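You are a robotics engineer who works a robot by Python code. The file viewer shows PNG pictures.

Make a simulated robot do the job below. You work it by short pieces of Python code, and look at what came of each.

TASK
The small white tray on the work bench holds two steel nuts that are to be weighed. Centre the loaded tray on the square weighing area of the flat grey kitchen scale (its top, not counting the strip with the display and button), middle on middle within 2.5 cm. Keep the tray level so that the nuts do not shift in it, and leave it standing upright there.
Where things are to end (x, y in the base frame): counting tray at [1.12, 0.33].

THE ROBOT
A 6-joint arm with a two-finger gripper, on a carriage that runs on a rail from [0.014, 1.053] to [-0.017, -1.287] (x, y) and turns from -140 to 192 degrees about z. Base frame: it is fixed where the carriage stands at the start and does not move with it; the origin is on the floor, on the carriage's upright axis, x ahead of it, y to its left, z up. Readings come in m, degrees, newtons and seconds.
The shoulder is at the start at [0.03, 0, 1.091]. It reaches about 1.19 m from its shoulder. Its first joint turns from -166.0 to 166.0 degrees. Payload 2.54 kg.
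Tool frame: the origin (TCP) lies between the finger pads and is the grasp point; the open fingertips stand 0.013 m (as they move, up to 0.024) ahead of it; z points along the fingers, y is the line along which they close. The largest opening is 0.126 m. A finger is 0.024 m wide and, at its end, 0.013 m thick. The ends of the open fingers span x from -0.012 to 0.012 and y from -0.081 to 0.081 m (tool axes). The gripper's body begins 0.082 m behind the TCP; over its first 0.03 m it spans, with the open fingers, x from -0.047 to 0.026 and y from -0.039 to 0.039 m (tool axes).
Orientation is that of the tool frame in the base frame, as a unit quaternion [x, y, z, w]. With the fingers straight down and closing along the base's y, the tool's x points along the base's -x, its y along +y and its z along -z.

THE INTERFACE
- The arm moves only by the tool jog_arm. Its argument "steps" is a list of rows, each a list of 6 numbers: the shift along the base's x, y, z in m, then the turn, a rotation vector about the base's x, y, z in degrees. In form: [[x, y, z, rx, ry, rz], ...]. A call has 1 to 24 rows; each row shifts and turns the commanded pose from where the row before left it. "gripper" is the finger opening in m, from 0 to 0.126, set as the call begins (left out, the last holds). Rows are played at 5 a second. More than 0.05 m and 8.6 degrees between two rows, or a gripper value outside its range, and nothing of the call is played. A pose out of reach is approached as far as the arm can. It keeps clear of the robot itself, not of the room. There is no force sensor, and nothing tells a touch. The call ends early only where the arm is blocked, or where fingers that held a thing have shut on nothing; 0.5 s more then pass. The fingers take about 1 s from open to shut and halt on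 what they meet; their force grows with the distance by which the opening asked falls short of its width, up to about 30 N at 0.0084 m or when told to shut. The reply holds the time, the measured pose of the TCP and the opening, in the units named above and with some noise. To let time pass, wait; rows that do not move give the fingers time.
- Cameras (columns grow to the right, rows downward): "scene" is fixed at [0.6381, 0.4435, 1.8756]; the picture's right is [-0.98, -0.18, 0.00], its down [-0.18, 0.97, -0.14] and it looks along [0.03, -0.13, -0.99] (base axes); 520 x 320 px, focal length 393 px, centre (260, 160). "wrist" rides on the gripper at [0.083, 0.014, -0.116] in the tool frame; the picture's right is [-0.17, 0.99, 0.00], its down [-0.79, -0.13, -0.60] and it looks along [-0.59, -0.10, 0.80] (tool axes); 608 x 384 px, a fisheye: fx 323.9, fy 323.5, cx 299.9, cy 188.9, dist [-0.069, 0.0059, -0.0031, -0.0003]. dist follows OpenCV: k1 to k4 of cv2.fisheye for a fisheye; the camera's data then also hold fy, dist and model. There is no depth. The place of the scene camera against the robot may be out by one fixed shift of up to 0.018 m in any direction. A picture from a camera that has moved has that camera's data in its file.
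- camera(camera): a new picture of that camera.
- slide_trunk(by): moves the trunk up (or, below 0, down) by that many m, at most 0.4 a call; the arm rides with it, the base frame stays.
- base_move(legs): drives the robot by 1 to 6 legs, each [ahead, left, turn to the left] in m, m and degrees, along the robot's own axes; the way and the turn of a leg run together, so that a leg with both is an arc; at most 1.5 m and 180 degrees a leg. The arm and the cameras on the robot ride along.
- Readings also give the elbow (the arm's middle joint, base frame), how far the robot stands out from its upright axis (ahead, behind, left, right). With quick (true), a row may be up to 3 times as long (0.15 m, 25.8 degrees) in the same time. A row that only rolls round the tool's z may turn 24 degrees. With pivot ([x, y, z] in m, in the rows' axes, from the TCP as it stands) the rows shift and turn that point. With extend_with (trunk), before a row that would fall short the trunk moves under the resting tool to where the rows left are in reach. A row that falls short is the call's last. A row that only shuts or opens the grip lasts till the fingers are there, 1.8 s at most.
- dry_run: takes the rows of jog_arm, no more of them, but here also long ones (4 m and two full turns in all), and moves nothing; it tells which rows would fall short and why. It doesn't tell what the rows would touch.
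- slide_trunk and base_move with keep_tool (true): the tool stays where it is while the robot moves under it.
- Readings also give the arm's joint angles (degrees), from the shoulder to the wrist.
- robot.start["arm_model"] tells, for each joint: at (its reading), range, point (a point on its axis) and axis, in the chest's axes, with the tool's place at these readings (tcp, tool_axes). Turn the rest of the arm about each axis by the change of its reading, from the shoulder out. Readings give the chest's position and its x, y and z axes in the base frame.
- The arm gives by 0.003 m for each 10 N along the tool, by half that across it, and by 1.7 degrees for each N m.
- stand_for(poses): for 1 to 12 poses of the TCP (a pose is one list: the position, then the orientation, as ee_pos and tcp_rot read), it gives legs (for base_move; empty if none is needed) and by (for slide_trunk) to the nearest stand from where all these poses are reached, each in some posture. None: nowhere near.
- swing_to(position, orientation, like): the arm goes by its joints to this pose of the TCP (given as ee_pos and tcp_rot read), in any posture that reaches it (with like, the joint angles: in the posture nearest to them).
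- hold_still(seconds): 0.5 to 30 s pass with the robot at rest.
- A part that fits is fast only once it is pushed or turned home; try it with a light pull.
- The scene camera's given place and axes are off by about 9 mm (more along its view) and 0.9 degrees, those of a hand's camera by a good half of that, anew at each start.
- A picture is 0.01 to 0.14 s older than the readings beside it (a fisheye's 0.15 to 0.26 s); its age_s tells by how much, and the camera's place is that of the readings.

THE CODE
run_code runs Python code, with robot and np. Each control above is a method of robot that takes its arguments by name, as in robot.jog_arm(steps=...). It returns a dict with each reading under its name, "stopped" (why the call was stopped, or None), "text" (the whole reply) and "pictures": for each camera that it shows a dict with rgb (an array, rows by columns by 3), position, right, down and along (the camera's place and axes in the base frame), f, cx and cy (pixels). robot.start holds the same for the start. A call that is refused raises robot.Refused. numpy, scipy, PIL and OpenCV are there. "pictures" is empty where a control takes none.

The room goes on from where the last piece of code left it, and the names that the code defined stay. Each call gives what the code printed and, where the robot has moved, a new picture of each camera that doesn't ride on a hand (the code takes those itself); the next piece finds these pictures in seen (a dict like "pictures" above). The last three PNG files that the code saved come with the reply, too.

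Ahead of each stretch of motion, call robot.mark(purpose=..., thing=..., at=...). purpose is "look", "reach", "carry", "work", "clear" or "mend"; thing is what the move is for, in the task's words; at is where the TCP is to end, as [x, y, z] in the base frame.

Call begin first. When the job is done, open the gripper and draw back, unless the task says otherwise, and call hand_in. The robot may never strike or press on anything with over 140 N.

Request:
begin()

```text
The code runs in /workdir/runs/start0.
time: 0.0
ee_pos: [0.1965, 0.3524, 1.0469]
tcp_rot: [0.0, 1.0, 0.0, -0.001]
opening: 0.1249
joint angles: [-64.9, -4.4, 0.0, 128.2, 0.0, 90.0, 64.9]
elbow: [0.0163, -0.0293, 1.5358]
trunk travel left (down, up): [-0.312, 0.178]
robot x, y, heading: [-0.003, 0.0015, 0.1]
stands out: [0.246, 0.238, 1.284, 1.519]
chest position: [-0.0001, 0.0001, 1.0913]
chest axes: [[1.0, 0.0, 0.0], [0.0, 1.0, 0.0], [0.0, 0.0, 1.0]]
at 0 s; pictures: scene
```

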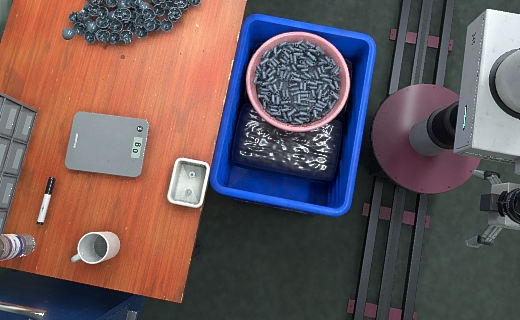

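```python
from PIL import Image
import cv2
s=robot.start
print({k:v for k,v in s.items() if k not in('pictures','text')})
p=s['pictures']['scene']
print({k:v for k,v in p.items() if k!='rgb'})
im=Image.fromarray(p['rgb']); im.resize((1560,960),Image.BICUBIC).save('s0.png')
im.crop((50,90,230,230)).resize((1440,1120),Image.BICUBIC).save('s0c.png')
w=robot.camera(camera='wrist')['pictures']['wrist']
print({k:v for k,v in w.items() if k!='rgb'})
Image.fromarray(w['rgb']).resize((1216,768),Image.BICUBIC).save('w0.png')
```

```text
{'stopped': None, 'time': 0.0, 'ee_pos': [0.1965, 0.3524, 1.0469], 'tcp_rot': [0.0, 1.0, 0.0, -0.001], 'opening': 0.1249, 'joint angles': [-64.9, -4.4, 0.0, 128.2, 0.0, 90.0, 64.9], 'elbow': [0.0163, -0.0293, 1.5358], 'trunk travel left (down, up)': [-0.312, 0.178], 'robot x, y, heading': [-0.003, 0.0015, 0.1], 'stands out': [0.246, 0.238, 1.284, 1.519], 'chest position': [-0.0001, 0.0001, 1.0913], 'chest axes': [[1.0, 0.0, 0.0], [0.0, 1.0, 0.0], [0.0, 0.0, 1.0]], 'arm_model': {'at': [-64.88, -4.41, 0.0, 128.15, 0.04, 89.96, 64.87], 'range': [[-164.0, 164.0], [-52.0, 84.0], [0.0, 0.0], [28.0, 167.0], [-164.0, 164.0], [-115.0, 115.0], [-172.0, 172.0]], 'point': [[0.03, 0.0, -0.178], [0.03, 0.0, 0.0], [0.0256, -0.0093, 0.1338], [0.0154, -0.0311, 0.4459], [0.1532, 0.2628, 0.1909], [0.1956, 0.3533, 0.1909], [0.1956, 0.3534, 0.1259]], 'axis': [[0.0, 0.0, -1.0], [0.0, 0.0, 0.0], [0.0, 0.0, 0.0], [0.0, 0.0, 0.0], [0.4244, 0.9055, 0.0], [-0.9055, 0.4244, 0.0008], [-0.0004, 0.001, -1.0]], 'slides': [False, False, False, False, False, False, False], 'tcp': [0.1955, 0.3536, -0.0448], 'tool_axes': [[-1.0, -0.0002, 0.0004], [-0.0002, 1.0, 0.001], [-0.0004, 0.001, -1.0]]}}
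{'position': array([0.6381, 0.4435, 1.8756]), 'right': array([-0.9828, -0.1845,  0.    ]), 'down': array([-0.1827,  0.9736, -0.1371]), 'along': array([ 0.0253, -0.1347, -0.9906]), 'f': 392.7, 'cx': 260.0, 'cy': 160.0, 'age_s': 0.095}
{'position': array([0.1144, 0.3684, 1.1609]), 'right': array([0.1659, 0.9861, 0.0012]), 'down': array([ 0.7913, -0.1339,  0.5966]), 'along': array([ 0.5885, -0.098 , -0.8026]), 'f': 323.9, 'cx': 299.9, 'cy': 188.9, 'fy': 323.5, 'dist': array([-0.069 ,  0.0059, -0.0031, -0.0003]), 'model': 'fisheye', 'age_s': 0.201}
at 0 s; pictures: s0.png, s0c.png, w0.png
```

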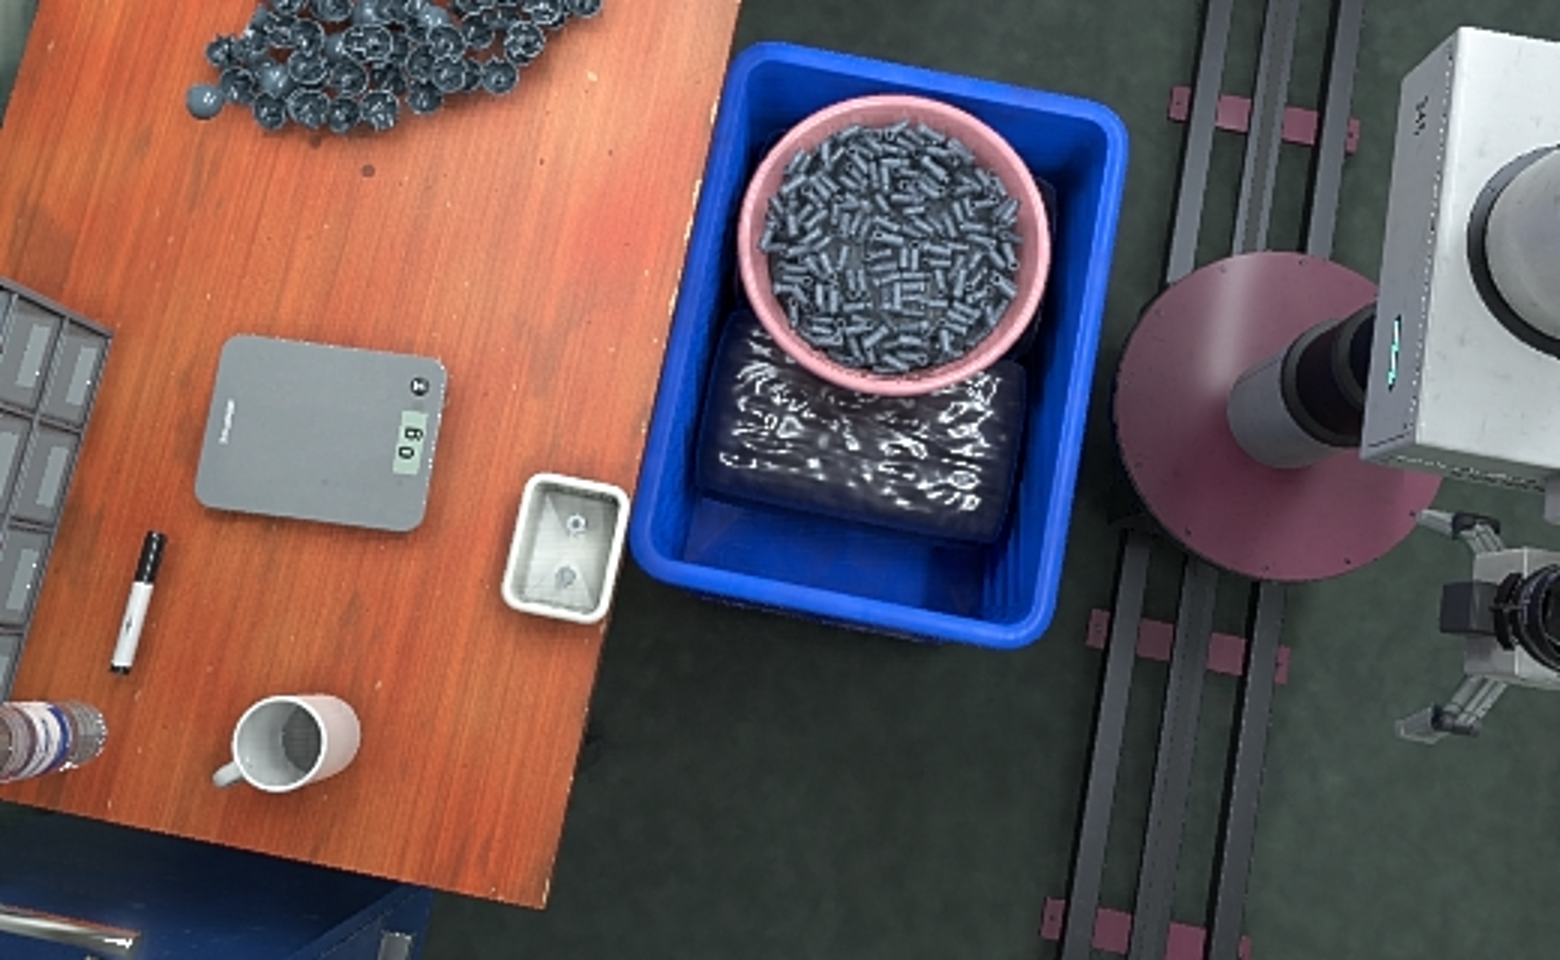

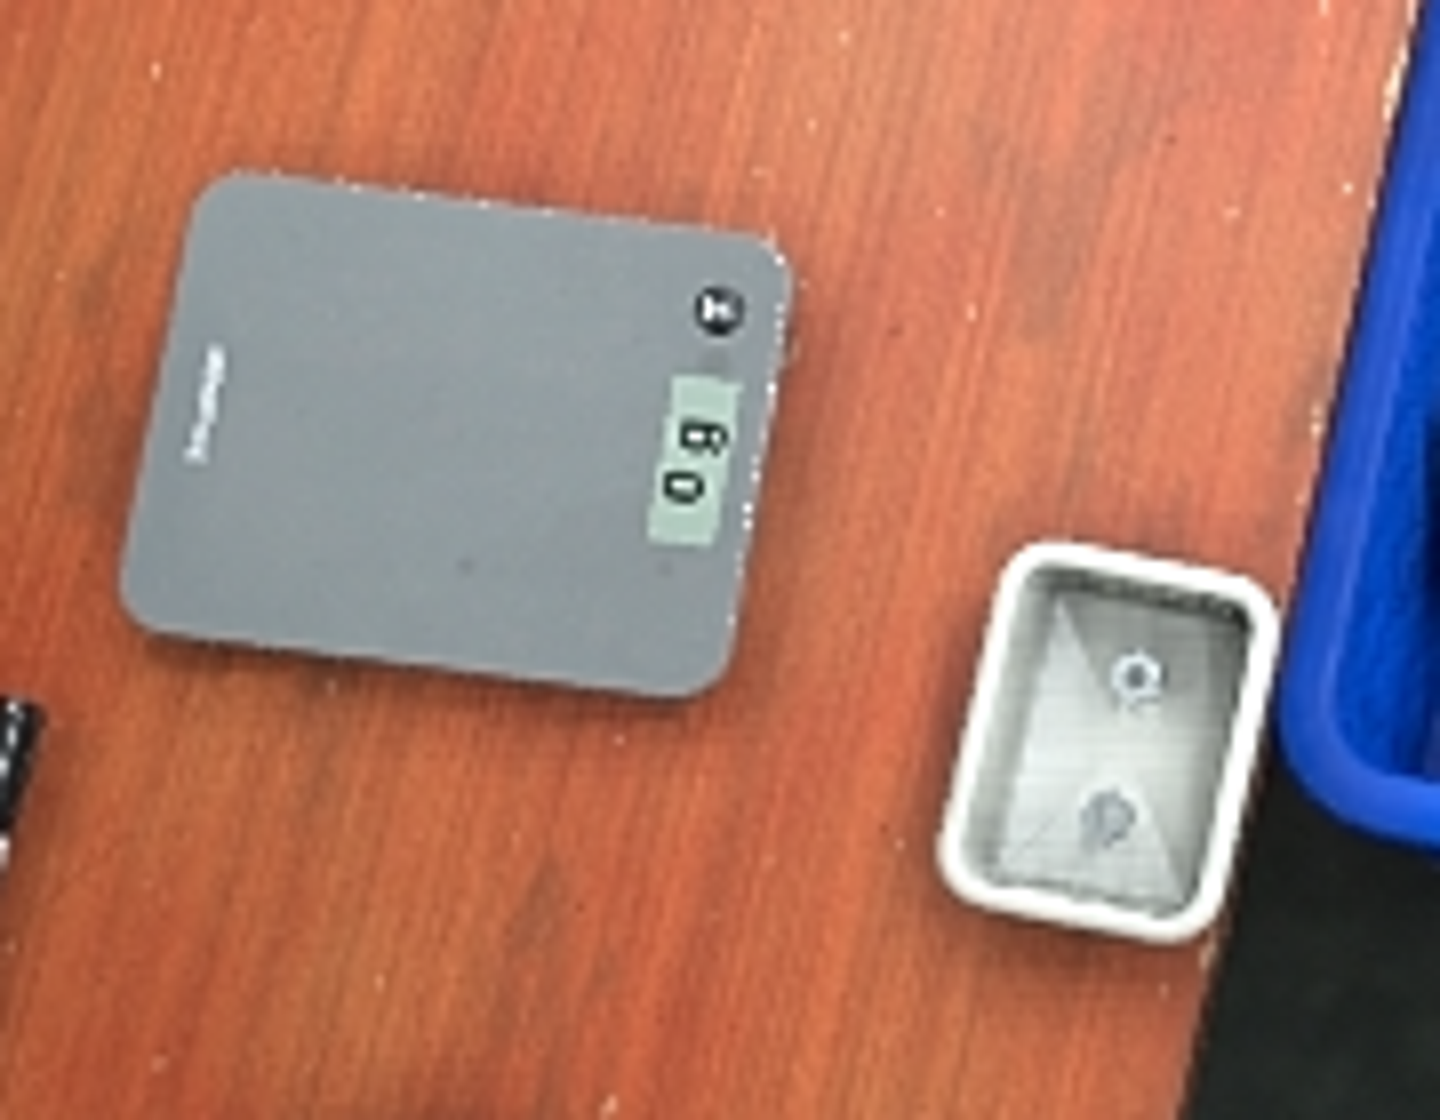

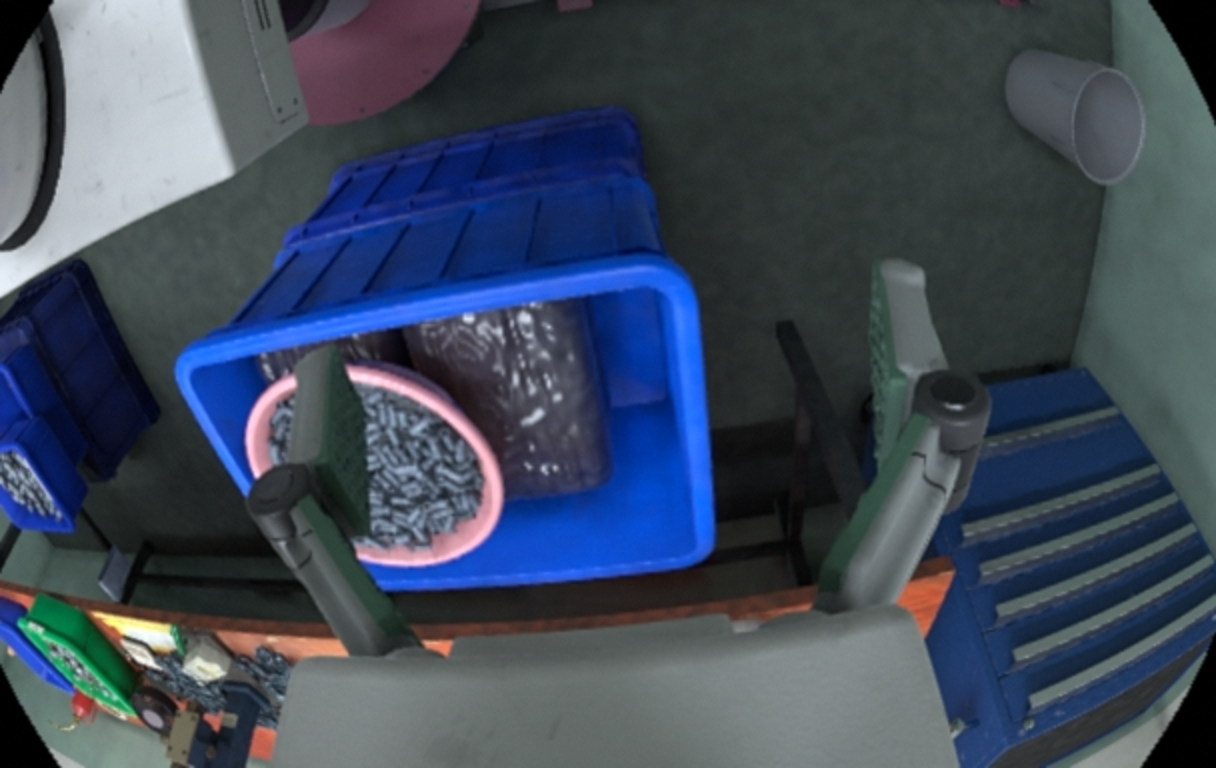

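```python
from scipy.spatial.transform import Rotation as R
def ray(p,u,v):
    if p.get('model')=='fisheye':
        K=np.array([[p['f'],0,p['cx']],[0,p['fy'],p['cy']],[0,0,1.]])
        x,y=cv2.fisheye.undistortPoints(np.array([[[u,v]]],float),K,np.array(p['dist'],float))[0,0]
    else: x,y=(u-p['cx'])/p['f'],(v-p['cy'])/p['f']
    d=np.array(p['along'])+x*np.array(p['right'])+y*np.array(p['down'])
    return np.array(p['position']),d/np.linalg.norm(d)
def onz(p,u,v,z):
    o,d=ray(p,u,v); return o+d*(z-o[2])/d[2]
def proj(p,P):
    P=np.atleast_2d(P)-np.array(p['position'])
    c=np.stack([P@p['right'],P@p['down'],P@p['along']],1)
    if p.get('model')=='fisheye':
        r=np.hypot(c[:,0],c[:,1]); th=np.arctan2(r,c[:,2]); k=p['dist']
        td=th*(1+k[0]*th**2+k[1]*th**4+k[2]*th**6+k[3]*th**8)
        return np.stack([p['cx']+p['f']*td*c[:,0]/r,p['cy']+p['fy']*td*c[:,1]/r],1)
    return np.stack([p['cx']+p['f']*c[:,0]/c[:,2],p['cy']+p['f']*c[:,1]/c[:,2]],1)
def tri(rs):
    A=np.zeros((3,3));b=np.zeros(3)
    for o,d in rs:
        M=np.eye(3)-np.outer(d,d);A+=M;b+=M@o
    P=np.linalg.solve(A,b)
    return P,[np.linalg.norm(np.cross(P-o,d)) for o,d in rs]
S0,W0=p,w
np.set_printoptions(precision=4,suppress=True)
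print('corner',tri([ray(S0,545/3,908/3),ray(W0,953/2,570/2)]))
print('bin corner',tri([ray(S0,1035/3,635/3),ray(W0,680/2,272/2)]))
print('bin corner',tri([ray(S0,645/3,565/3),ray(W0,705/2,552/2)]))
for z in (0.7,0.75,0.8,0.85,0.9):
    print(z,'scale sq',onz(S0,98.9,143.4,z),'tray',onz(S0,50+1110/8,90+742/8,z))
    c=[onz(S0,50+a/8,90+b/8,z) for a,b in[(1010,530),(1290,585),(1212,955),(928,898)]]
    print('   tray sides',[round(np.linalg.norm(c[i]-c[i-1]),4) for i in range(4)], np.degrees(np.arctan2(*(c[3]-c[0])[[1,0]])),np.degrees(np.arctan2(*(c[2]-c[1])[[1,0]])))
    print('   stated place px',proj(S0,[1.12,.33,z]))
Image.fromarray(W0['rgb']).crop((380,240,540,340)).resize((1280,800),Image.BICUBIC).save('w0c.png')
```

```text
corner (array([0.8071, 0.7214, 0.7428]), [np.float64(0.0007116787367765514), np.float64(0.0007116787367765037)])
bin corner (array([0.382 , 0.3914, 0.6569]), [np.float64(0.004152428901337273), np.float64(0.004152428901337124)])
bin corner (array([0.7909, 0.392 , 0.6488]), [np.float64(0.0016316480400211909), np.float64(0.001631648040021184)])
0.7 scale sq [1.1588 0.3239 0.7   ] tray [0.8654 0.3907 0.7   ]
   tray sides [np.float64(0.141), np.float64(0.1083), np.float64(0.1411), np.float64(0.1082)] 89.80524486563117 89.75890189698697
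   stated place px [[110.8731 147.6883]]
0.75 scale sq [1.1367 0.329  0.75  ] tray [0.8557 0.393  0.75  ]
   tray sides [np.float64(0.135), np.float64(0.1037), np.float64(0.1351), np.float64(0.1036)] 89.80524486563118 89.75890189698697
   stated place px [[104.4081 144.7983]]
0.8 scale sq [1.1145 0.3341 0.8   ] tray [0.846  0.3952 0.8   ]
   tray sides [np.float64(0.129), np.float64(0.0991), np.float64(0.1291), np.float64(0.099)] 89.8052448656312 89.75890189698697
   stated place px [[ 97.3572 141.6464]]
0.85 scale sq [1.0924 0.3392 0.85  ] tray [0.8364 0.3975 0.85  ]
   tray sides [np.float64(0.123), np.float64(0.0945), np.float64(0.1231), np.float64(0.0944)] 89.80524486563111 89.75890189698696
   stated place px [[ 89.6368 138.1953]]
0.9 scale sq [1.0702 0.3443 0.9   ] tray [0.8267 0.3997 0.9   ]
   tray sides [np.float64(0.117), np.float64(0.0899), np.float64(0.1171), np.float64(0.0898)] 89.80524486563112 89.75890189698696
   stated place px [[ 81.147  134.4003]]
at 0 s; pictures: w0c.png
```

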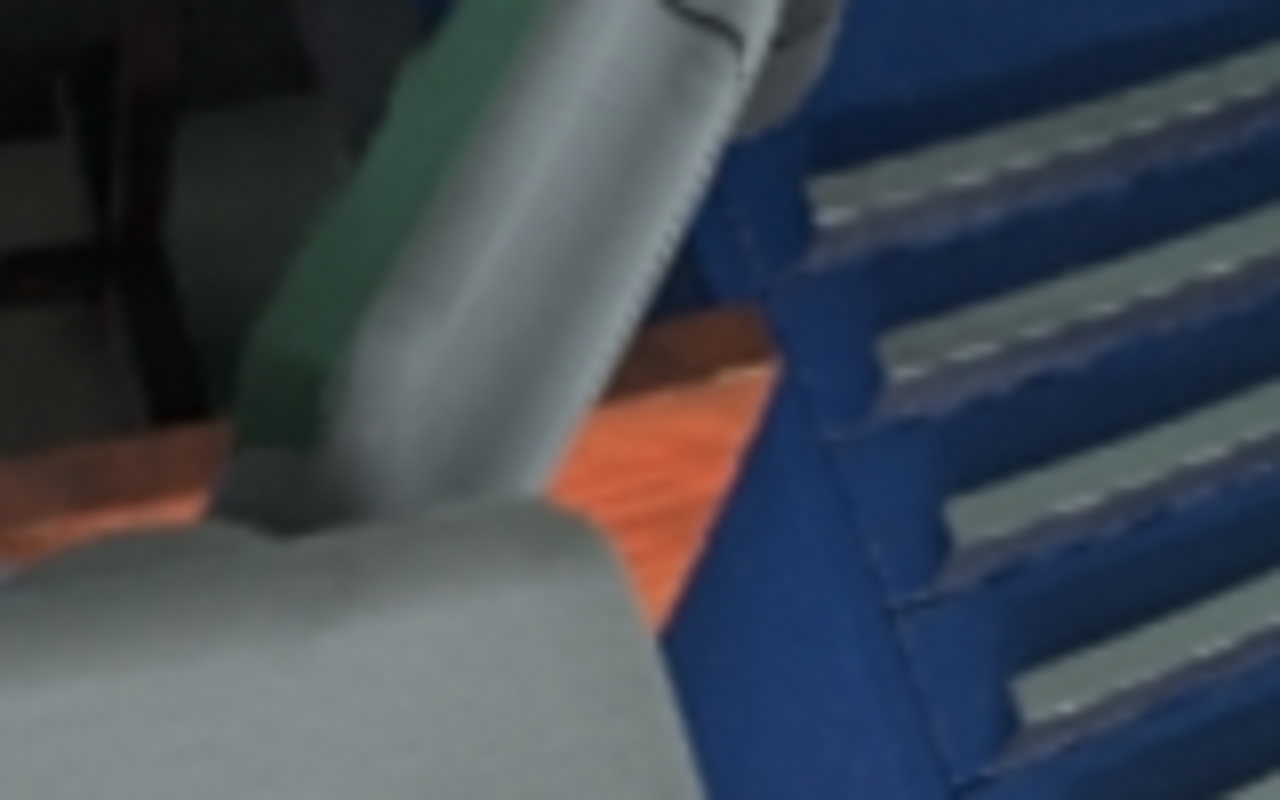

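```python
def ori(psi,t):
    psi,t=np.radians([psi,t]); h=np.array([np.cos(psi),np.sin(psi),0]); up=np.array([0,0,1.])
    z=h*np.sin(t)-up*np.cos(t); x=h*np.cos(t)+up*np.sin(t)
    return R.from_matrix(np.stack([x,np.cross(z,x),z],1))
c=[onz(S0,50+a/8-.5,90+b/8-.5,.77) for a,b in[(205,165),(800,240),(722,705),(112,630)]]
print(np.array(c),[round(np.linalg.norm(c[i]-c[i-1]),4) for i in range(4)],np.degrees(np.arctan2(*(c[0]-c[1])[[1,0]])),np.degrees(np.arctan2(*(c[3]-c[2])[[1,0]])))
for t in (0,30,40,45,50,55,60):
  for g,e in((90,0),(90,10),(90,25),(-90,0)):
    poses=[[.847,.395,.785,*ori(g,t).as_quat()],[.847,.395,.85,*ori(g,t).as_quat()],[1.125,.33,.85,*ori(e,t).as_quat()],[1.125,.33,.80,*ori(e,t).as_quat()]]
    try:
        r=robot.stand_for(poses=[list(map(float,q)) for q in poses]); print(t,g,e,r['text'].replace('\n',' | '))
    except robot.Refused as ex: print(t,g,e,ex)
```

```text
[[1.2188 0.2487 0.77  ]
 [1.0012 0.2361 0.77  ]
 [0.9909 0.4052 0.77  ]
 [1.2093 0.4191 0.77  ]] [np.float64(0.1707), np.float64(0.218), np.float64(0.1695), np.float64(0.2188)] 3.311975050440335 3.6354232944971523
0 90 0 legs: None | by: None
0 90 10 legs: None | by: None
0 90 25 legs: None | by: None
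0 -90 0 legs: None | by: None
30 90 0 legs: None | by: None
30 90 10 legs: None | by: None
30 90 25 legs: None | by: None
30 -90 0 legs: None | by: None
40 90 0 legs: None | by: None
40 90 10 legs: None | by: None
40 90 25 legs: None | by: None
40 -90 0 legs: None | by: None
45 90 0 legs: None | by: None
45 90 10 legs: None | by: None
45 90 25 legs: None | by: None
45 -90 0 legs: None | by: None
50 90 0 legs: None | by: None
50 90 10 legs: None | by: None
50 90 25 legs: None | by: None
50 -90 0 legs: None | by: None
55 90 0 legs: [[0.0027, 0.2096, 0.0]] | by: -0.1
55 90 10 legs: [[0.0027, 0.2096, 0.0]] | by: -0.1
55 90 25 legs: None | by: None
55 -90 0 legs: [[0.005, 0.3903, 0.0]] | by: -0.1
60 90 0 legs: [[0.0027, 0.2096, 0.0]] | by: -0.1
60 90 10 legs: [[0.0027, 0.2096, 0.0]] | by: -0.1
60 90 25 legs: [[0.0027, 0.2096, 0.0]] | by: -0.1
60 -90 0 legs: [[0.005, 0.3903, 0.0]] | by: -0.1
at 0 s; pictures: scene
```

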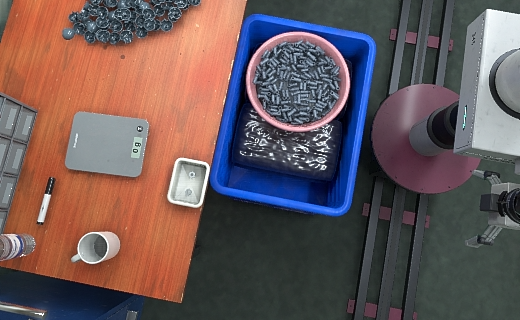

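```python
L1=np.hypot(np.hypot(.0146,.0311),.4459);L2=np.hypot(np.hypot(.1378,.2939),.255);LT=.2357
def ik(P,Rm,chest,flip=False):
    M=Rm.as_matrix();Wp=np.array(P)-LT*M[:,2];d=Wp-(np.array(chest)+[.03,0,0])
    phi=np.arctan2(d[1],d[0]);r=np.hypot(d[0],d[1])-.1;D=np.hypot(r,d[2])
    if D>L1+L2:return np.full(7,np.nan)
    a=np.arctan2(r,d[2]);q2=a-np.arccos((L1**2+D**2-L2**2)/(2*L1*D));q4=a+np.arccos((L2**2+D**2-L1**2)/(2*L2*D))
    N=R.from_euler('z',-phi).as_matrix()@M
    z=N[:,2];q6=np.arccos(z[0]);q5=np.arctan2(z[1],-z[2])
    if flip:q6=-q6;q5=(q5+2*np.pi)%(2*np.pi)-np.pi
    B=(R.from_euler('x',q5)*R.from_euler('y',q6+np.pi/2)).as_matrix()
    E=B.T@N;q7=np.arctan2(E[1,0],E[0,0])
    return np.degrees([-phi,q2,0,q4,q5,q6,q7])
print(ik(s['ee_pos'],R.from_quat(s['tcp_rot']),s['chest position']))
np.set_printoptions(precision=1)
for t in (55,60):
 for cy,g,e in ((.21,90,3),(.33,90,12),(.40,90,3.5),(.45,90,3.5),(.39,-90,-12)):
  for cz in (1.091,.99,.93):
    ch=[cy*.013,cy,cz]
    print(t,cy,cz,g,e,ik([.847,.395,.78],ori(g,t),ch),ik([1.125,.33,.80],ori(e,t),ch))
np.set_printoptions(precision=4)
# probe the limit of stretch
r=robot.dry_run(steps=[[.6,-.3524,-.3,0,0,0]]+[[.01,0,0,0,0,0]]*20);print(r['text'])
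```

```text
[-64.6283  -4.4949   0.     128.0724   0.1035  90.0491  64.6283]
55 0.21 1.091 90 3 [  0.6  74.    0.  136.4  55.   90.5  89.7] [  -7.    84.3    0.   119.    -5.6   35.2 -173.1]
55 0.21 0.99 90 3 [  0.6  64.1   0.  130.9  55.   90.5  89.7] [  -7.    74.7    0.   114.8   -5.6   35.2 -173.1]
55 0.21 0.93 90 3 [  0.6  58.9   0.  126.6  55.   90.5  89.7] [  -7.    70.1    0.   110.9   -5.6   35.2 -173.1]
55 0.33 1.091 90 12 [  9.   74.8   0.  135.2  54.7  97.3  84.8] [  2.5  83.7   0.  119.8  19.7  37.5 155.7]
55 0.33 0.99 90 12 [  9.   65.    0.  129.7  54.7  97.3  84.8] [  2.5  74.1   0.  115.5  19.7  37.5 155.7]
55 0.33 0.93 90 12 [  9.   59.8   0.  125.5  54.7  97.3  84.8] [  2.5  69.5   0.  111.6  19.7  37.5 155.7]
55 0.4 1.091 90 3.5 [ 13.7  76.2   0.  133.1  54.2 101.2  82. ] [  5.2  83.3   0.  120.2  12.2  35.9 165. ]
55 0.4 0.99 90 3.5 [ 13.7  66.4   0.  127.9  54.2 101.2  82. ] [  5.2  73.7   0.  115.9  12.2  35.9 165. ]
55 0.4 0.93 90 3.5 [ 13.7  61.3   0.  123.8  54.2 101.2  82. ] [  5.2  69.1   0.  111.9  12.2  35.9 165. ]
55 0.45 1.091 90 3.5 [ 17.   77.7   0.  131.1  53.8 103.9  80.1] [  8.4  84.3   0.  119.   16.4  36.7 159.9]
55 0.45 0.99 90 3.5 [ 17.   67.9   0.  126.   53.8 103.9  80.1] [  8.4  74.7   0.  114.8  16.4  36.7 159.9]
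55 0.45 0.93 90 3.5 [ 17.   62.9   0.  122.   53.8 103.9  80.1] [  8.4  70.1   0.  110.9  16.4  36.7 159.9]
55 0.39 1.091 -90 -12 [-13.7  76.2   0.  133.1 -54.2 101.2 -82. ] [   1.3   83.4    0.   120.1  -14.9   36.4 -161.7]
55 0.39 0.99 -90 -12 [-13.7  66.4   0.  127.9 -54.2 101.2 -82. ] [   1.3   73.8    0.   115.8  -14.9   36.4 -161.7]
55 0.39 0.93 -90 -12 [-13.7  61.3   0.  123.7 -54.2 101.2 -82. ] [   1.3   69.2    0.   111.8  -14.9   36.4 -161.7]
60 0.21 1.091 90 3 [  1.3  75.8   0.  137.1  60.   91.2  89.3] [  -7.    84.2    0.   122.    -6.9   30.2 -172. ]
60 0.21 0.99 90 3 [  1.3  65.7   0.  132.   60.   91.2  89.3] [  -7.    74.3    0.   117.9   -6.9   30.2 -172. ]
60 0.21 0.93 90 3 [  1.3  60.3   0.  127.9  60.   91.2  89.3] [  -7.    69.4    0.   114.2   -6.9   30.2 -172. ]
60 0.33 1.091 90 12 [  9.7  76.9   0.  135.6  59.6  98.4  85.1] [  2.7  83.6   0.  122.6  23.8  33.1 152.3]
60 0.33 0.99 90 12 [  9.7  66.8   0.  130.6  59.6  98.4  85.1] [  2.7  73.8   0.  118.5  23.8  33.1 152.3]
60 0.33 0.93 90 12 [  9.7  61.5   0.  126.5  59.6  98.4  85.1] [  2.7  68.9   0.  114.8  23.8  33.1 152.3]
60 0.4 1.091 90 3.5 [ 14.4  78.4   0.  133.3  59.2 102.5  82.7] [  5.3  83.3   0.  123.1  14.9  31.2 162.8]
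60 0.4 0.99 90 3.5 [ 14.4  68.3   0.  128.6  59.2 102.5  82.7] [  5.3  73.4   0.  118.9  14.9  31.2 162.8]
60 0.4 0.93 90 3.5 [ 14.4  63.1   0.  124.6  59.2 102.5  82.7] [  5.3  68.6   0.  115.2  14.9  31.2 162.8]
60 0.45 1.091 90 3.5 [ 17.7  79.9   0.  131.1  58.8 105.3  80.9] [  8.5  84.2   0.  121.9  19.8  32.1 157. ]
60 0.45 0.99 90 3.5 [ 17.7  69.9   0.  126.6  58.8 105.3  80.9] [  8.5  74.3   0.  117.9  19.8  32.1 157. ]
60 0.45 0.93 90 3.5 [ 17.7  64.7   0.  122.7  58.8 105.3  80.9] [  8.5  69.4   0.  114.2  19.8  32.1 157. ]
60 0.39 1.091 -90 -12 [-14.4  78.4   0.  133.3 -59.2 102.5 -82.7] [   1.1   83.4    0.   123.   -18.1   31.7 -159. ]
60 0.39 0.99 -90 -12 [-14.4  68.3   0.  128.6 -59.2 102.5 -82.7] [   1.1   73.5    0.   118.8  -18.1   31.7 -159. ]
60 0.39 0.93 -90 -12 [-14.4  63.1   0.  124.6 -59.2 102.5 -82.7] [   1.1   68.7    0.   115.1  -18.1   31.7 -159. ]
would fall short: row 18, 19, 20, 21 (row 18: joint 2 at its end (1 is at the shoulder); short by 0.009 m and 0.0 degrees; no clear posture reaches the last pose from here; it does with the tool turned by [0.0, -30.0, 0.0] degrees about the base axes; with extend_with the robot looks for a place from which the rows are in reach)
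at 0 s; pictures: scene
```

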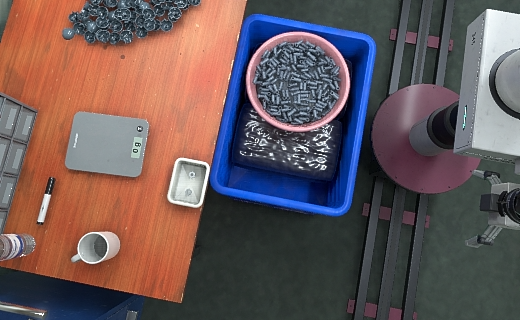

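```python
robot.mark(purpose='reach',thing='small white tray',at=[.847,.32,.875])
r=robot.base_move(legs=[[.0052,.40,0]]);print(r['text'])
r=robot.slide_trunk(by=-.10);print(r['text'])
T=56
def rows_of(Ps,Rs):
    return [[*map(float,Ps[i+1]-Ps[i]),*map(float,(Rs[i+1]*Rs[i].inv()).as_rotvec(degrees=True))] for i in range(len(Ps)-1)]
def ease(n,a=.25):
    u=np.linspace(0,1,2001);v=np.sin(np.clip(np.minimum(u,1-u)/a,0,1)*np.pi/2)**2
    c=np.cumsum(v);c=(c-c[0])/(c[-1]-c[0]);return np.interp(np.linspace(0,1,n+1),u,c)
cur=r
P0=np.array(r['ee_pos']);R0=R.from_quat(r['tcp_rot']);P1=np.array([.847,.32,.875])
ss=ease(22,.22)
Ps=[P0+(P1-P0)*u for u in ss];Rs=[R0]+[ori(180-90*u,T*u) for u in ss[1:]]
rows=rows_of(Ps,Rs)
print(max(np.linalg.norm(q[:3]) for q in rows),max(np.linalg.norm(q[3:]) for q in rows))
for a,b in list(zip(Ps,Rs))[::2]:print(a,np.round(ik(a,b,r['chest position']),1))
print(robot.dry_run(steps=rows)['text'])
allP=[P0,P1,np.array([.847,.395,.775]),np.array([.847,.395,.84]),np.array([.99,.36,.84]),np.array([1.125,.33,.84]),np.array([1.125,.33,.79]),np.array([1.135,.33,.79]),np.array([1.145,.33,.79]),np.array([1.155,.33,.79]),np.array([1.165,.33,.79])]
allR=[R0]+[ori(90,T)]*3+[ori(47,T)]+[ori(3.5,T)]*6
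print(robot.dry_run(steps=rows_of(allP,allR))['text'])
```

```text
time: 2.6
ee_pos: [0.2034, 0.7489, 1.0458]
tcp_rot: [0.005, 1.0, 0.001, 0.001]
opening: 0.1249
joint angles: [-64.9, -4.4, 0.0, 128.2, 0.0, 90.0, 64.9]
elbow: [0.0184, 0.3626, 1.5363]
trunk travel left (down, up): [-0.312, 0.178]
robot x, y, heading: [0.0042, 0.3976, -0.4]
stands out: [0.246, 0.237, 0.887, 1.915]
chest position: [0.005, 0.3968, 1.0918]
chest axes: [[1.0, -0.0081, 0.0002], [0.0081, 1.0, -0.0002], [-0.0002, 0.0002, 1.0]]
time: 4.5
ee_pos: [0.2029, 0.7481, 0.9482]
tcp_rot: [0.005, 1.0, 0.001, 0.001]
opening: 0.1244
joint angles: [-64.9, -4.5, 0.0, 128.1, 0.0, 90.0, 64.9]
elbow: [0.0201, 0.3662, 1.4383]
trunk travel left (down, up): [-0.212, 0.278]
robot x, y, heading: [0.009, 0.3938, -0.7]
stands out: [0.246, 0.238, 0.886, 1.915]
chest position: [0.0052, 0.3976, 0.9913]
chest axes: [[1.0, -0.0082, 0.0], [0.0082, 1.0, 0.0], [0.0, 0.0, 1.0]]
0.04527085665331835 6.176554100006235
[0.2029 0.7481 0.9482] [-64.5  -4.9   0.  127.8  -0.1  89.8  65. ]
[0.2127 0.7416 0.9471] [-62.2  -4.7   0.  128.    0.8  90.4  63.6]
[0.2632 0.708  0.9414] [-51.   -3.    0.  129.4   4.5  92.7  59.5]
[0.3375 0.6587 0.9329] [-35.3   2.2   0.  131.7   9.5  96.8  54.6]
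[0.4126 0.6088 0.9244] [-21.6   9.7   0.  133.4  14.3 101.4  52.4]
[0.4876 0.5589 0.9158] [-10.5  18.2   0.  133.9  19.5 105.5  53. ]
[0.5627 0.509  0.9073] [ -1.6  27.1   0.  132.9  25.6 108.7  56.2]
[0.6378 0.4591 0.8988] [  5.5  36.    0.  130.5  32.5 110.4  61.3]
[0.7128 0.4092 0.8902] [ 11.2  44.9   0.  127.1  40.3 110.4  67.6]
[0.7871 0.3598 0.8818] [ 15.7  54.    0.  122.8  48.2 108.4  74.3]
[0.8374 0.3264 0.8761] [ 18.2  60.4   0.  119.2  53.6 105.9  78.6]
[0.847 0.32  0.875] [ 18.6  61.7   0.  118.5  54.6 105.3  79.3]
every row is in reach
every row is in reach
at 4 s; pictures: scene
```

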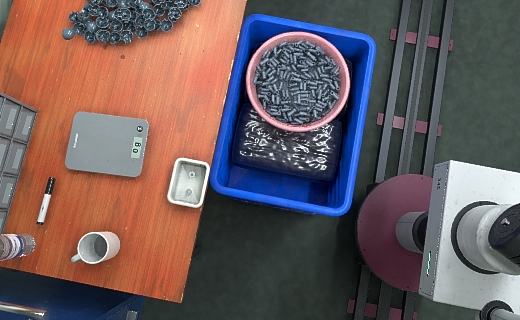

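```python
def shot(cam,n=1):
    rs=[robot.camera(camera=cam) for _ in range(n)];ps=[q['pictures'][cam] for q in rs]
    p=dict(ps[-1]);p['rgb']=np.mean([q['rgb'] for q in ps],0).round().astype(np.uint8)
    for k in('position','right','down','along'):p[k]=np.mean([q[k] for q in ps],0)
    return p
def save(p,name,k=2):
    im=Image.fromarray(p['rgb']);im.resize((int(im.width*k),int(im.height*k)),Image.BICUBIC).save(name)
S1=shot('scene',4);W1=shot('wrist');save(W1,'w1.png')
robot.mark(purpose='reach',thing='small white tray',at=list(P1))
r=robot.jog_arm(steps=rows,gripper=.126);print(r['text']);cur=r
Pc,Rc=Ps[-1],Rs[-1]
W2=shot('wrist',4);save(W2,'w2.png',2.5)
```

```text
time: 9.4
ee_pos: [0.8469, 0.323, 0.8715]
tcp_rot: [0.622, 0.626, 0.332, -0.334]
opening: 0.1249
joint angles: [17.9, 62.1, 0.0, 118.6, 54.8, 105.5, 79.4]
elbow: [0.4092, 0.2736, 1.1992]
joints allow a turn about the tool's z of: [90.0, -250.0]
trunk travel left (down, up): [-0.212, 0.278]
robot x, y, heading: [0.009, 0.3938, -0.7]
stands out: [0.924, 0.238, 0.886, 1.915]
chest position: [0.0052, 0.3976, 0.9912]
chest axes: [[1.0, -0.0082, 0.0], [0.0082, 1.0, 0.0], [0.0, 0.0, 1.0]]
at 9 s; pictures: scene, w1.png, w2.png
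```

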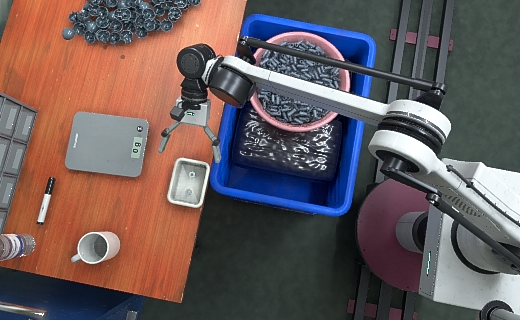

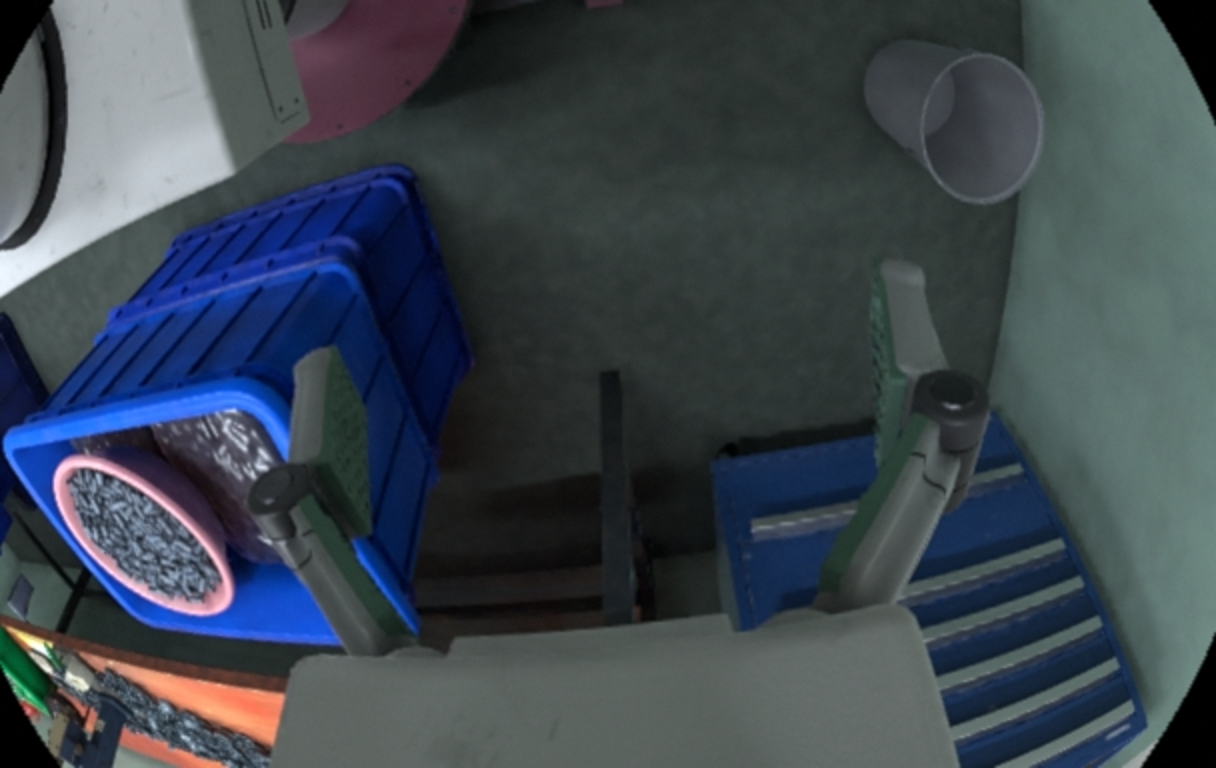

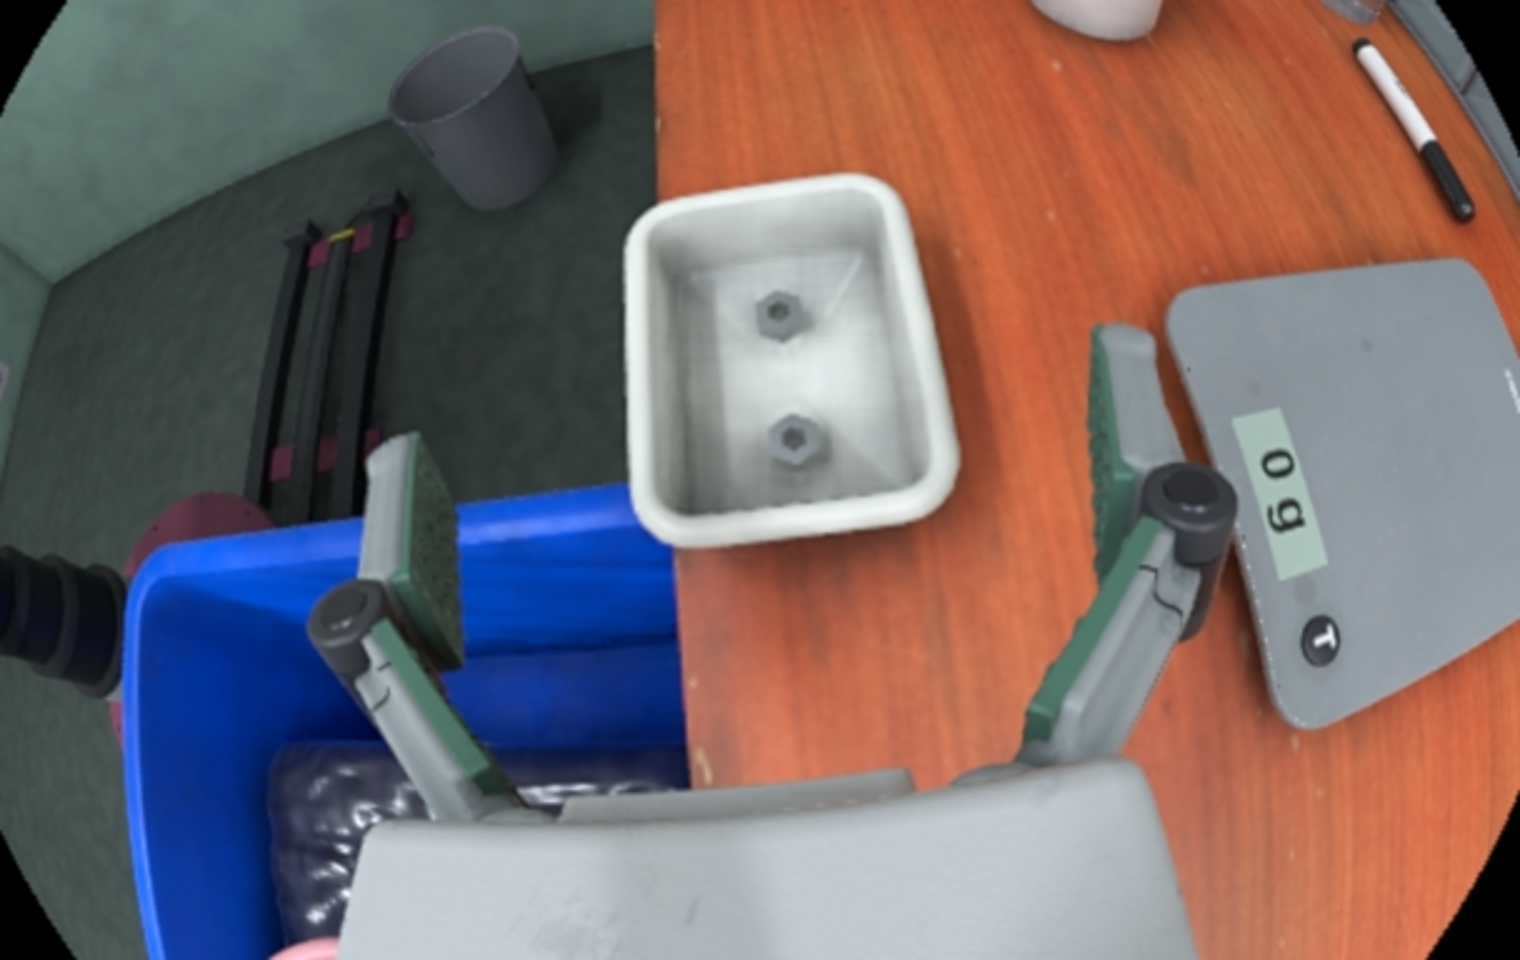

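```python
from scipy.optimize import least_squares
from scipy.ndimage import map_coordinates
S2=shot('scene',4)
def w(a,b,k=2.5):return a/k-.5,b/k-.5
def sc(a,b):return 50+a/8-.5,90+b/8-.5
feat={'nutfar':((780,315),(1107,815)),'nutnear':((795,440),(1136,678)),'button':((1321,640),(719,311)),'d1':((1231,418),(712,548)),'d2':((1279,407),(646,540)),'d3':((1329,563),(674,374)),'d4':((1281,581),(742,382)),'zero':((1277,464),(683,487)),'spot':((1367,345),(466,565)),'speck':((1050,215),(619,738))}
for k,(a,b) in feat.items():
    P,e=tri([ray(W2,*w(*a)),ray(S1,*sc(*b))]);print(k,P,round(e[0],4))
def rrect(q,n=12):
    cx,cy,z,a,b,rad,yaw=q;pts=[];nr=[]
    for i,(sx,sy) in enumerate([(1,1),(-1,1),(-1,-1),(1,-1)]):
        for t in np.linspace(0,90,6)+90*i:
            d=np.array([np.cos(np.radians(t)),np.sin(np.radians(t))]);pts.append(np.array([sx*(a/2-rad),sy*(b/2-rad)])+rad*d);nr.append(d)
        nx,ny=[(-1,1),(-1,-1),(1,-1),(1,1)][i];e=np.array([nx*(a/2-rad),ny*(b/2-rad)])+rad*d;s0=pts[-1]
        for u in np.linspace(0,1,n)[1:-1]:pts.append(s0+(e-s0)*u);nr.append(d)
    Rz=R.from_euler('z',yaw,degrees=True)
    return Rz.apply(np.c_[pts,np.zeros(len(pts))])+[cx,cy,z],Rz.apply(np.c_[nr,np.zeros(len(nr))])
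def sdf(P,q):
    cx,cy,a,b,rad,yaw=q;L=R.from_euler('z',-yaw,degrees=True).apply(P-[cx,cy,0])[:,:2]
    d=np.abs(L)-[a/2-rad,b/2-rad];return np.linalg.norm(np.maximum(d,0),axis=1)+np.minimum(d.max(1),0)-rad
def outline(p,seed,thr):
    g=cv2.resize(p['rgb'][...,1],None,fx=6,fy=6,interpolation=cv2.INTER_CUBIC)
    cs,_=cv2.findContours((g>thr).astype(np.uint8),cv2.RETR_EXTERNAL,cv2.CHAIN_APPROX_NONE)
    c=[c for c in cs if cv2.pointPolygonTest(c,(seed[0]*6,seed[1]*6),False)>0][0]
    return (c[::6,0]+.5)/6-.5
oW=outline(W2,(315,150),140);oS=outline(S1,(189,183),170)
def fit(p,o,z):
    P=np.array([onz(p,*u,z) for u in o]);f=least_squares(lambda q:sdf(P,q),[*P.mean(0)[:2],.097,.13,.015,0],loss='soft_l1',f_scale=.001);return f.x,f.fun.std()
for z in(.77,.78,.79,.80,.81):print(z,'W',*fit(W2,oW,z),'\n     S',*fit(S1,oS,z))
Rm=R.from_quat(cur['tcp_rot']);Pm=np.array(cur['ee_pos'])
tips=np.array([Pm+Rm.apply([x,y,.013]) for x in(-.012,.012) for y in(-.0755,-.0625,.0625,.0755)])
def over(p,Pts,name,box,k):
    im=np.array(Image.fromarray(p['rgb']).crop(box).resize(((box[2]-box[0])*k,(box[3]-box[1])*k),Image.BICUBIC))
    for u,v in proj(p,Pts):cv2.circle(im,(int((u+.5-box[0])*k),int((v+.5-box[1])*k)),2,(255,255,0),-1)
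    Image.fromarray(im).save(name)
over(S2,tips,'a.png',(130,90,250,220),8);over(W2,tips,'b.png',(100,40,520,300),4)
```

```text
nutfar [0.8518 0.4182 0.7615] 0.001
nutnear [0.8516 0.3691 0.7643] 0.0015
button [1.0195 0.2714 0.7772] 0.0037
d1 [1.0028 0.353  0.7761] 0.0024
d2 [1.0267 0.3549 0.7744] 0.0028
d3 [1.0299 0.2962 0.7766] 0.0035
d4 [1.0041 0.2945 0.7813] 0.0028
zero [1.0177 0.3342 0.7757] 0.003
spot [1.088  0.3761 0.7713] 0.0038
speck [0.9789 0.426  0.8027] 0.0318
0.77 W [ 0.8513  0.4049  0.1043  0.137   0.0218 -0.0542] 0.00014963655542379295 
     S [ 0.8537  0.3915  0.1012  0.1309  0.0202 -0.4006] 0.00027992256291875766
0.78 W [ 0.8519  0.3993  0.0999  0.1312  0.0208 -0.0541] 0.0001432957949759301 
     S [ 0.8517  0.392   0.1003  0.1297  0.02   -0.4006] 0.0002773903453004266
0.79 W [ 0.8524  0.3937  0.0955  0.1254  0.0199 -0.054 ] 0.00013695507763635995 
     S [ 0.8498  0.3925  0.0993  0.1286  0.0198 -0.4006] 0.0002748581409508039
0.8 W [ 0.8529  0.3881  0.0911  0.1195  0.019  -0.054 ] 0.00013061439905016786 
     S [ 0.8478  0.3929  0.0984  0.1274  0.0196 -0.4005] 0.0002723259500566717
0.81 W [ 0.8535  0.3825  0.0867  0.1137  0.0181 -0.0539] 0.00012427375506038075 
     S [ 0.8459  0.3934  0.0975  0.1262  0.0194 -0.4005] 0.0002697937704967928
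at 9 s; pictures: a.png, b.png
```

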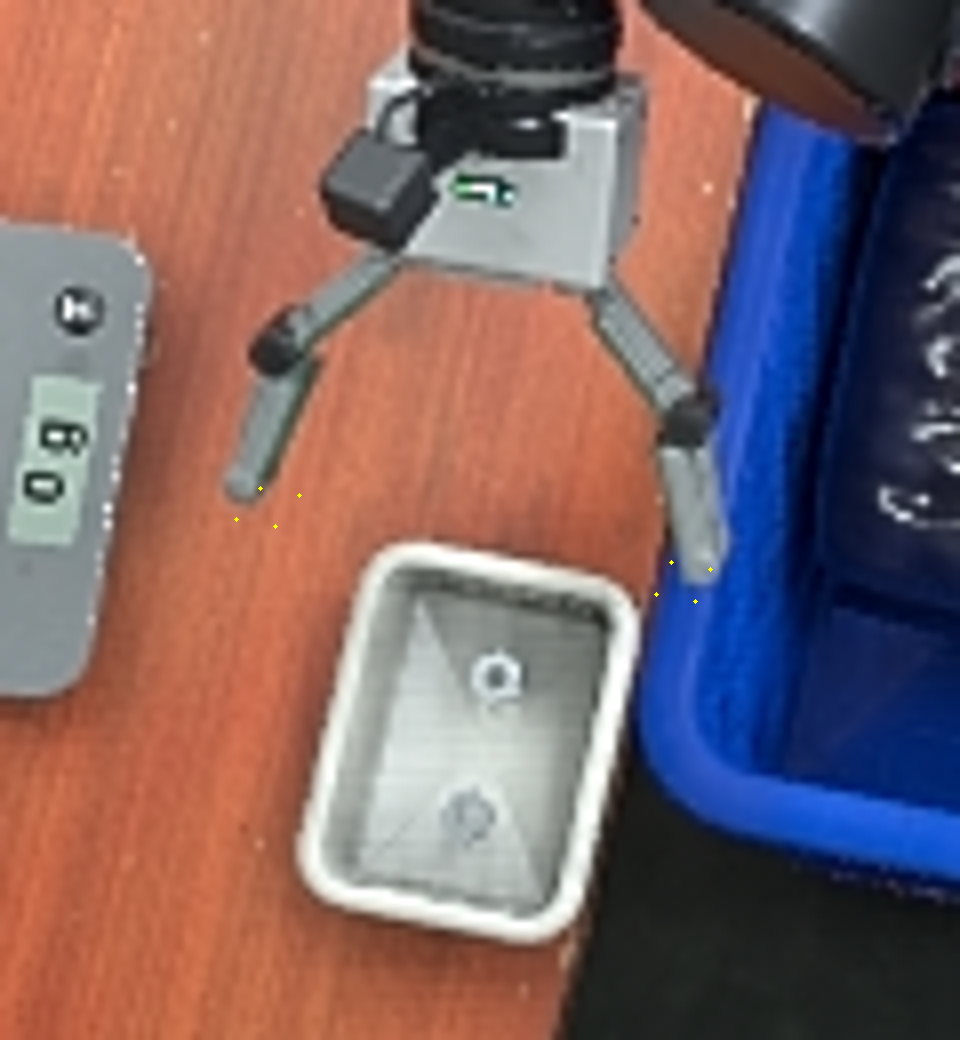

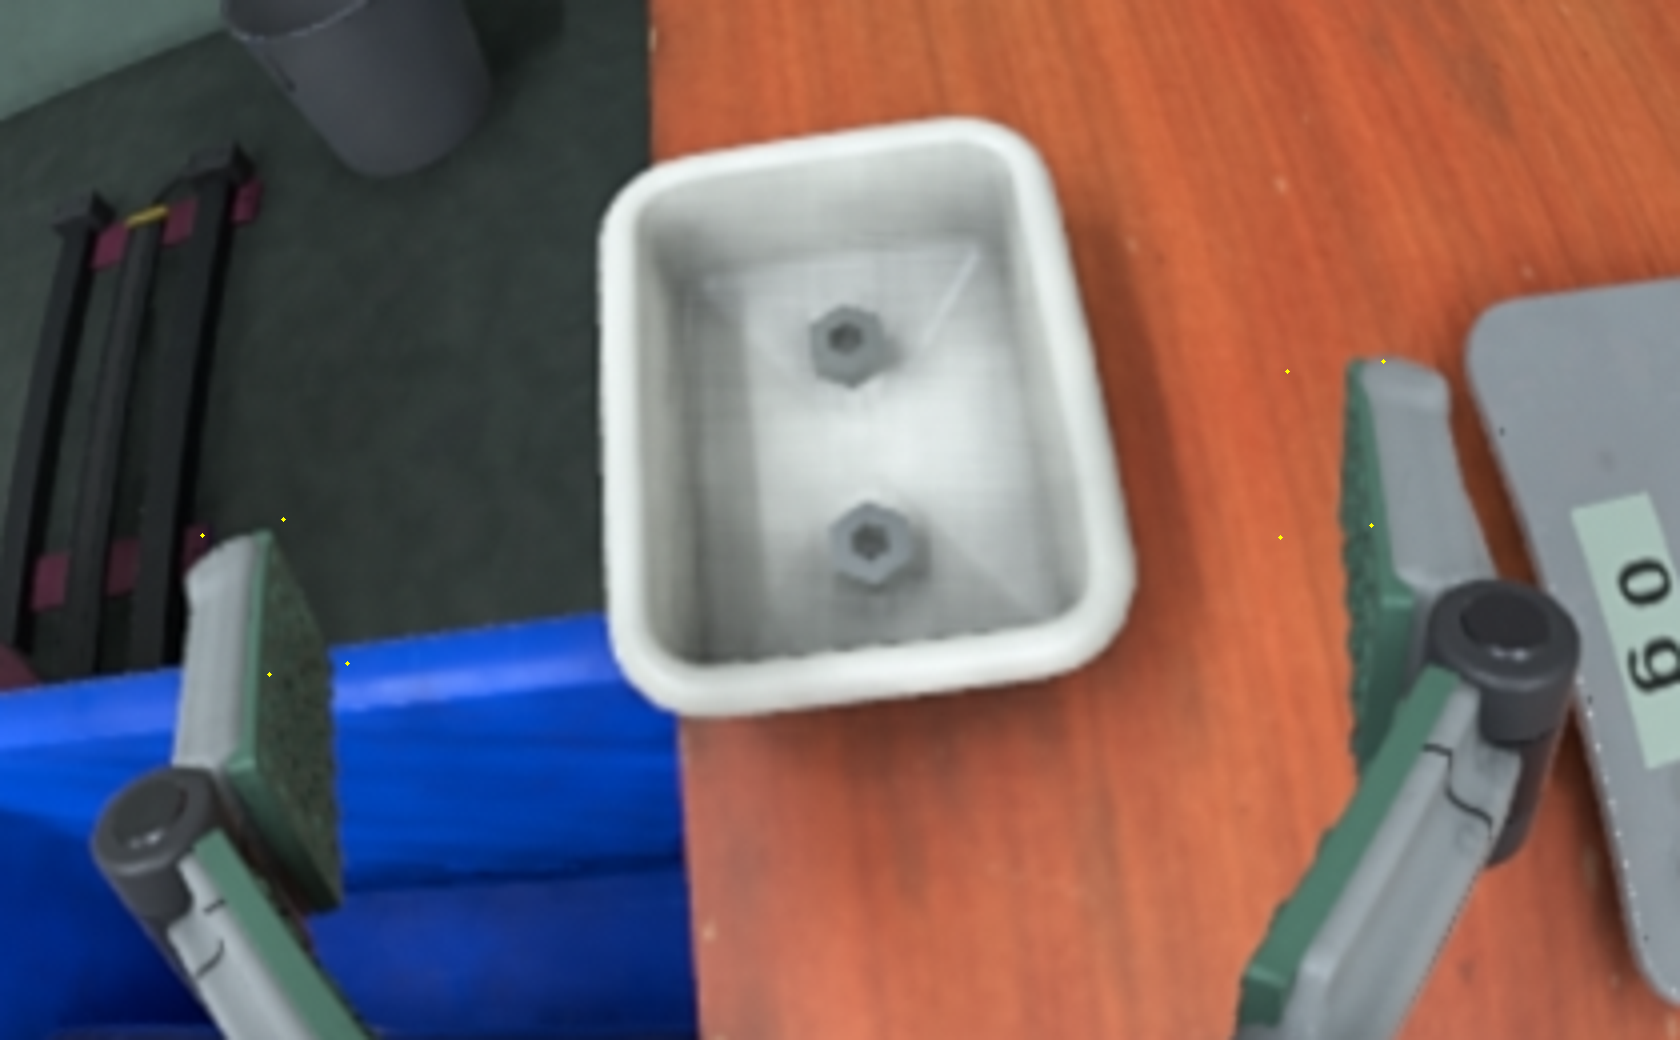

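```python
def pose(n=8):
    rs=[robot.camera(camera='wrist') for _ in range(n)]
    if 'ee_pos' not in rs[0]:return np.array(cur['ee_pos']),R.from_quat(cur['tcp_rot'])
    return np.mean([q['ee_pos'] for q in rs],0),R.from_quat([q['tcp_rot'] for q in rs]).mean()
Pm,Rm=pose();print(Pm,(Rm*ori(90,T).inv()).as_rotvec(degrees=True),W2['position']-Rm.apply([.083,.014,-.116]))
G=np.array([.850,.396,.782])
dR=(ori(90,T)*Rm.inv()).as_rotvec()
ss=ease(9,.4)
rows=rows_of([Pm+(G-Pm)*u for u in ss],[R.from_rotvec(dR*u)*Rm for u in ss])
robot.mark(purpose='reach',thing='small white tray',at=list(G))
cur=robot.jog_arm(steps=rows);print(cur['text'])
W3=shot('wrist',4);save(W3,'w3.png',2.5)
print(pose()[0])
```

```text
[0.8469 0.323  0.8715] [ 0.1736 -0.0091  0.3622] [0.8496 0.3229 0.8725]
time: 11.5
ee_pos: [0.8508, 0.3944, 0.7838]
tcp_rot: [0.625, 0.624, 0.333, -0.331]
opening: 0.1244
joint angles: [13.2, 66.9, 0.0, 127.5, 55.1, 101.1, 82.3]
elbow: [0.4366, 0.2986, 1.1669]
joints allow a turn about the tool's z of: [90.0, -250.0]
trunk travel left (down, up): [-0.212, 0.278]
robot x, y, heading: [0.009, 0.3938, -0.7]
stands out: [0.927, 0.238, 0.886, 1.915]
chest position: [0.0052, 0.3976, 0.9912]
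chest axes: [[1.0, -0.0082, 0.0], [0.0082, 1.0, 0.0], [0.0, 0.0, 1.0]]
[0.8508 0.3944 0.7838]
at 12 s; pictures: scene, w3.png
```

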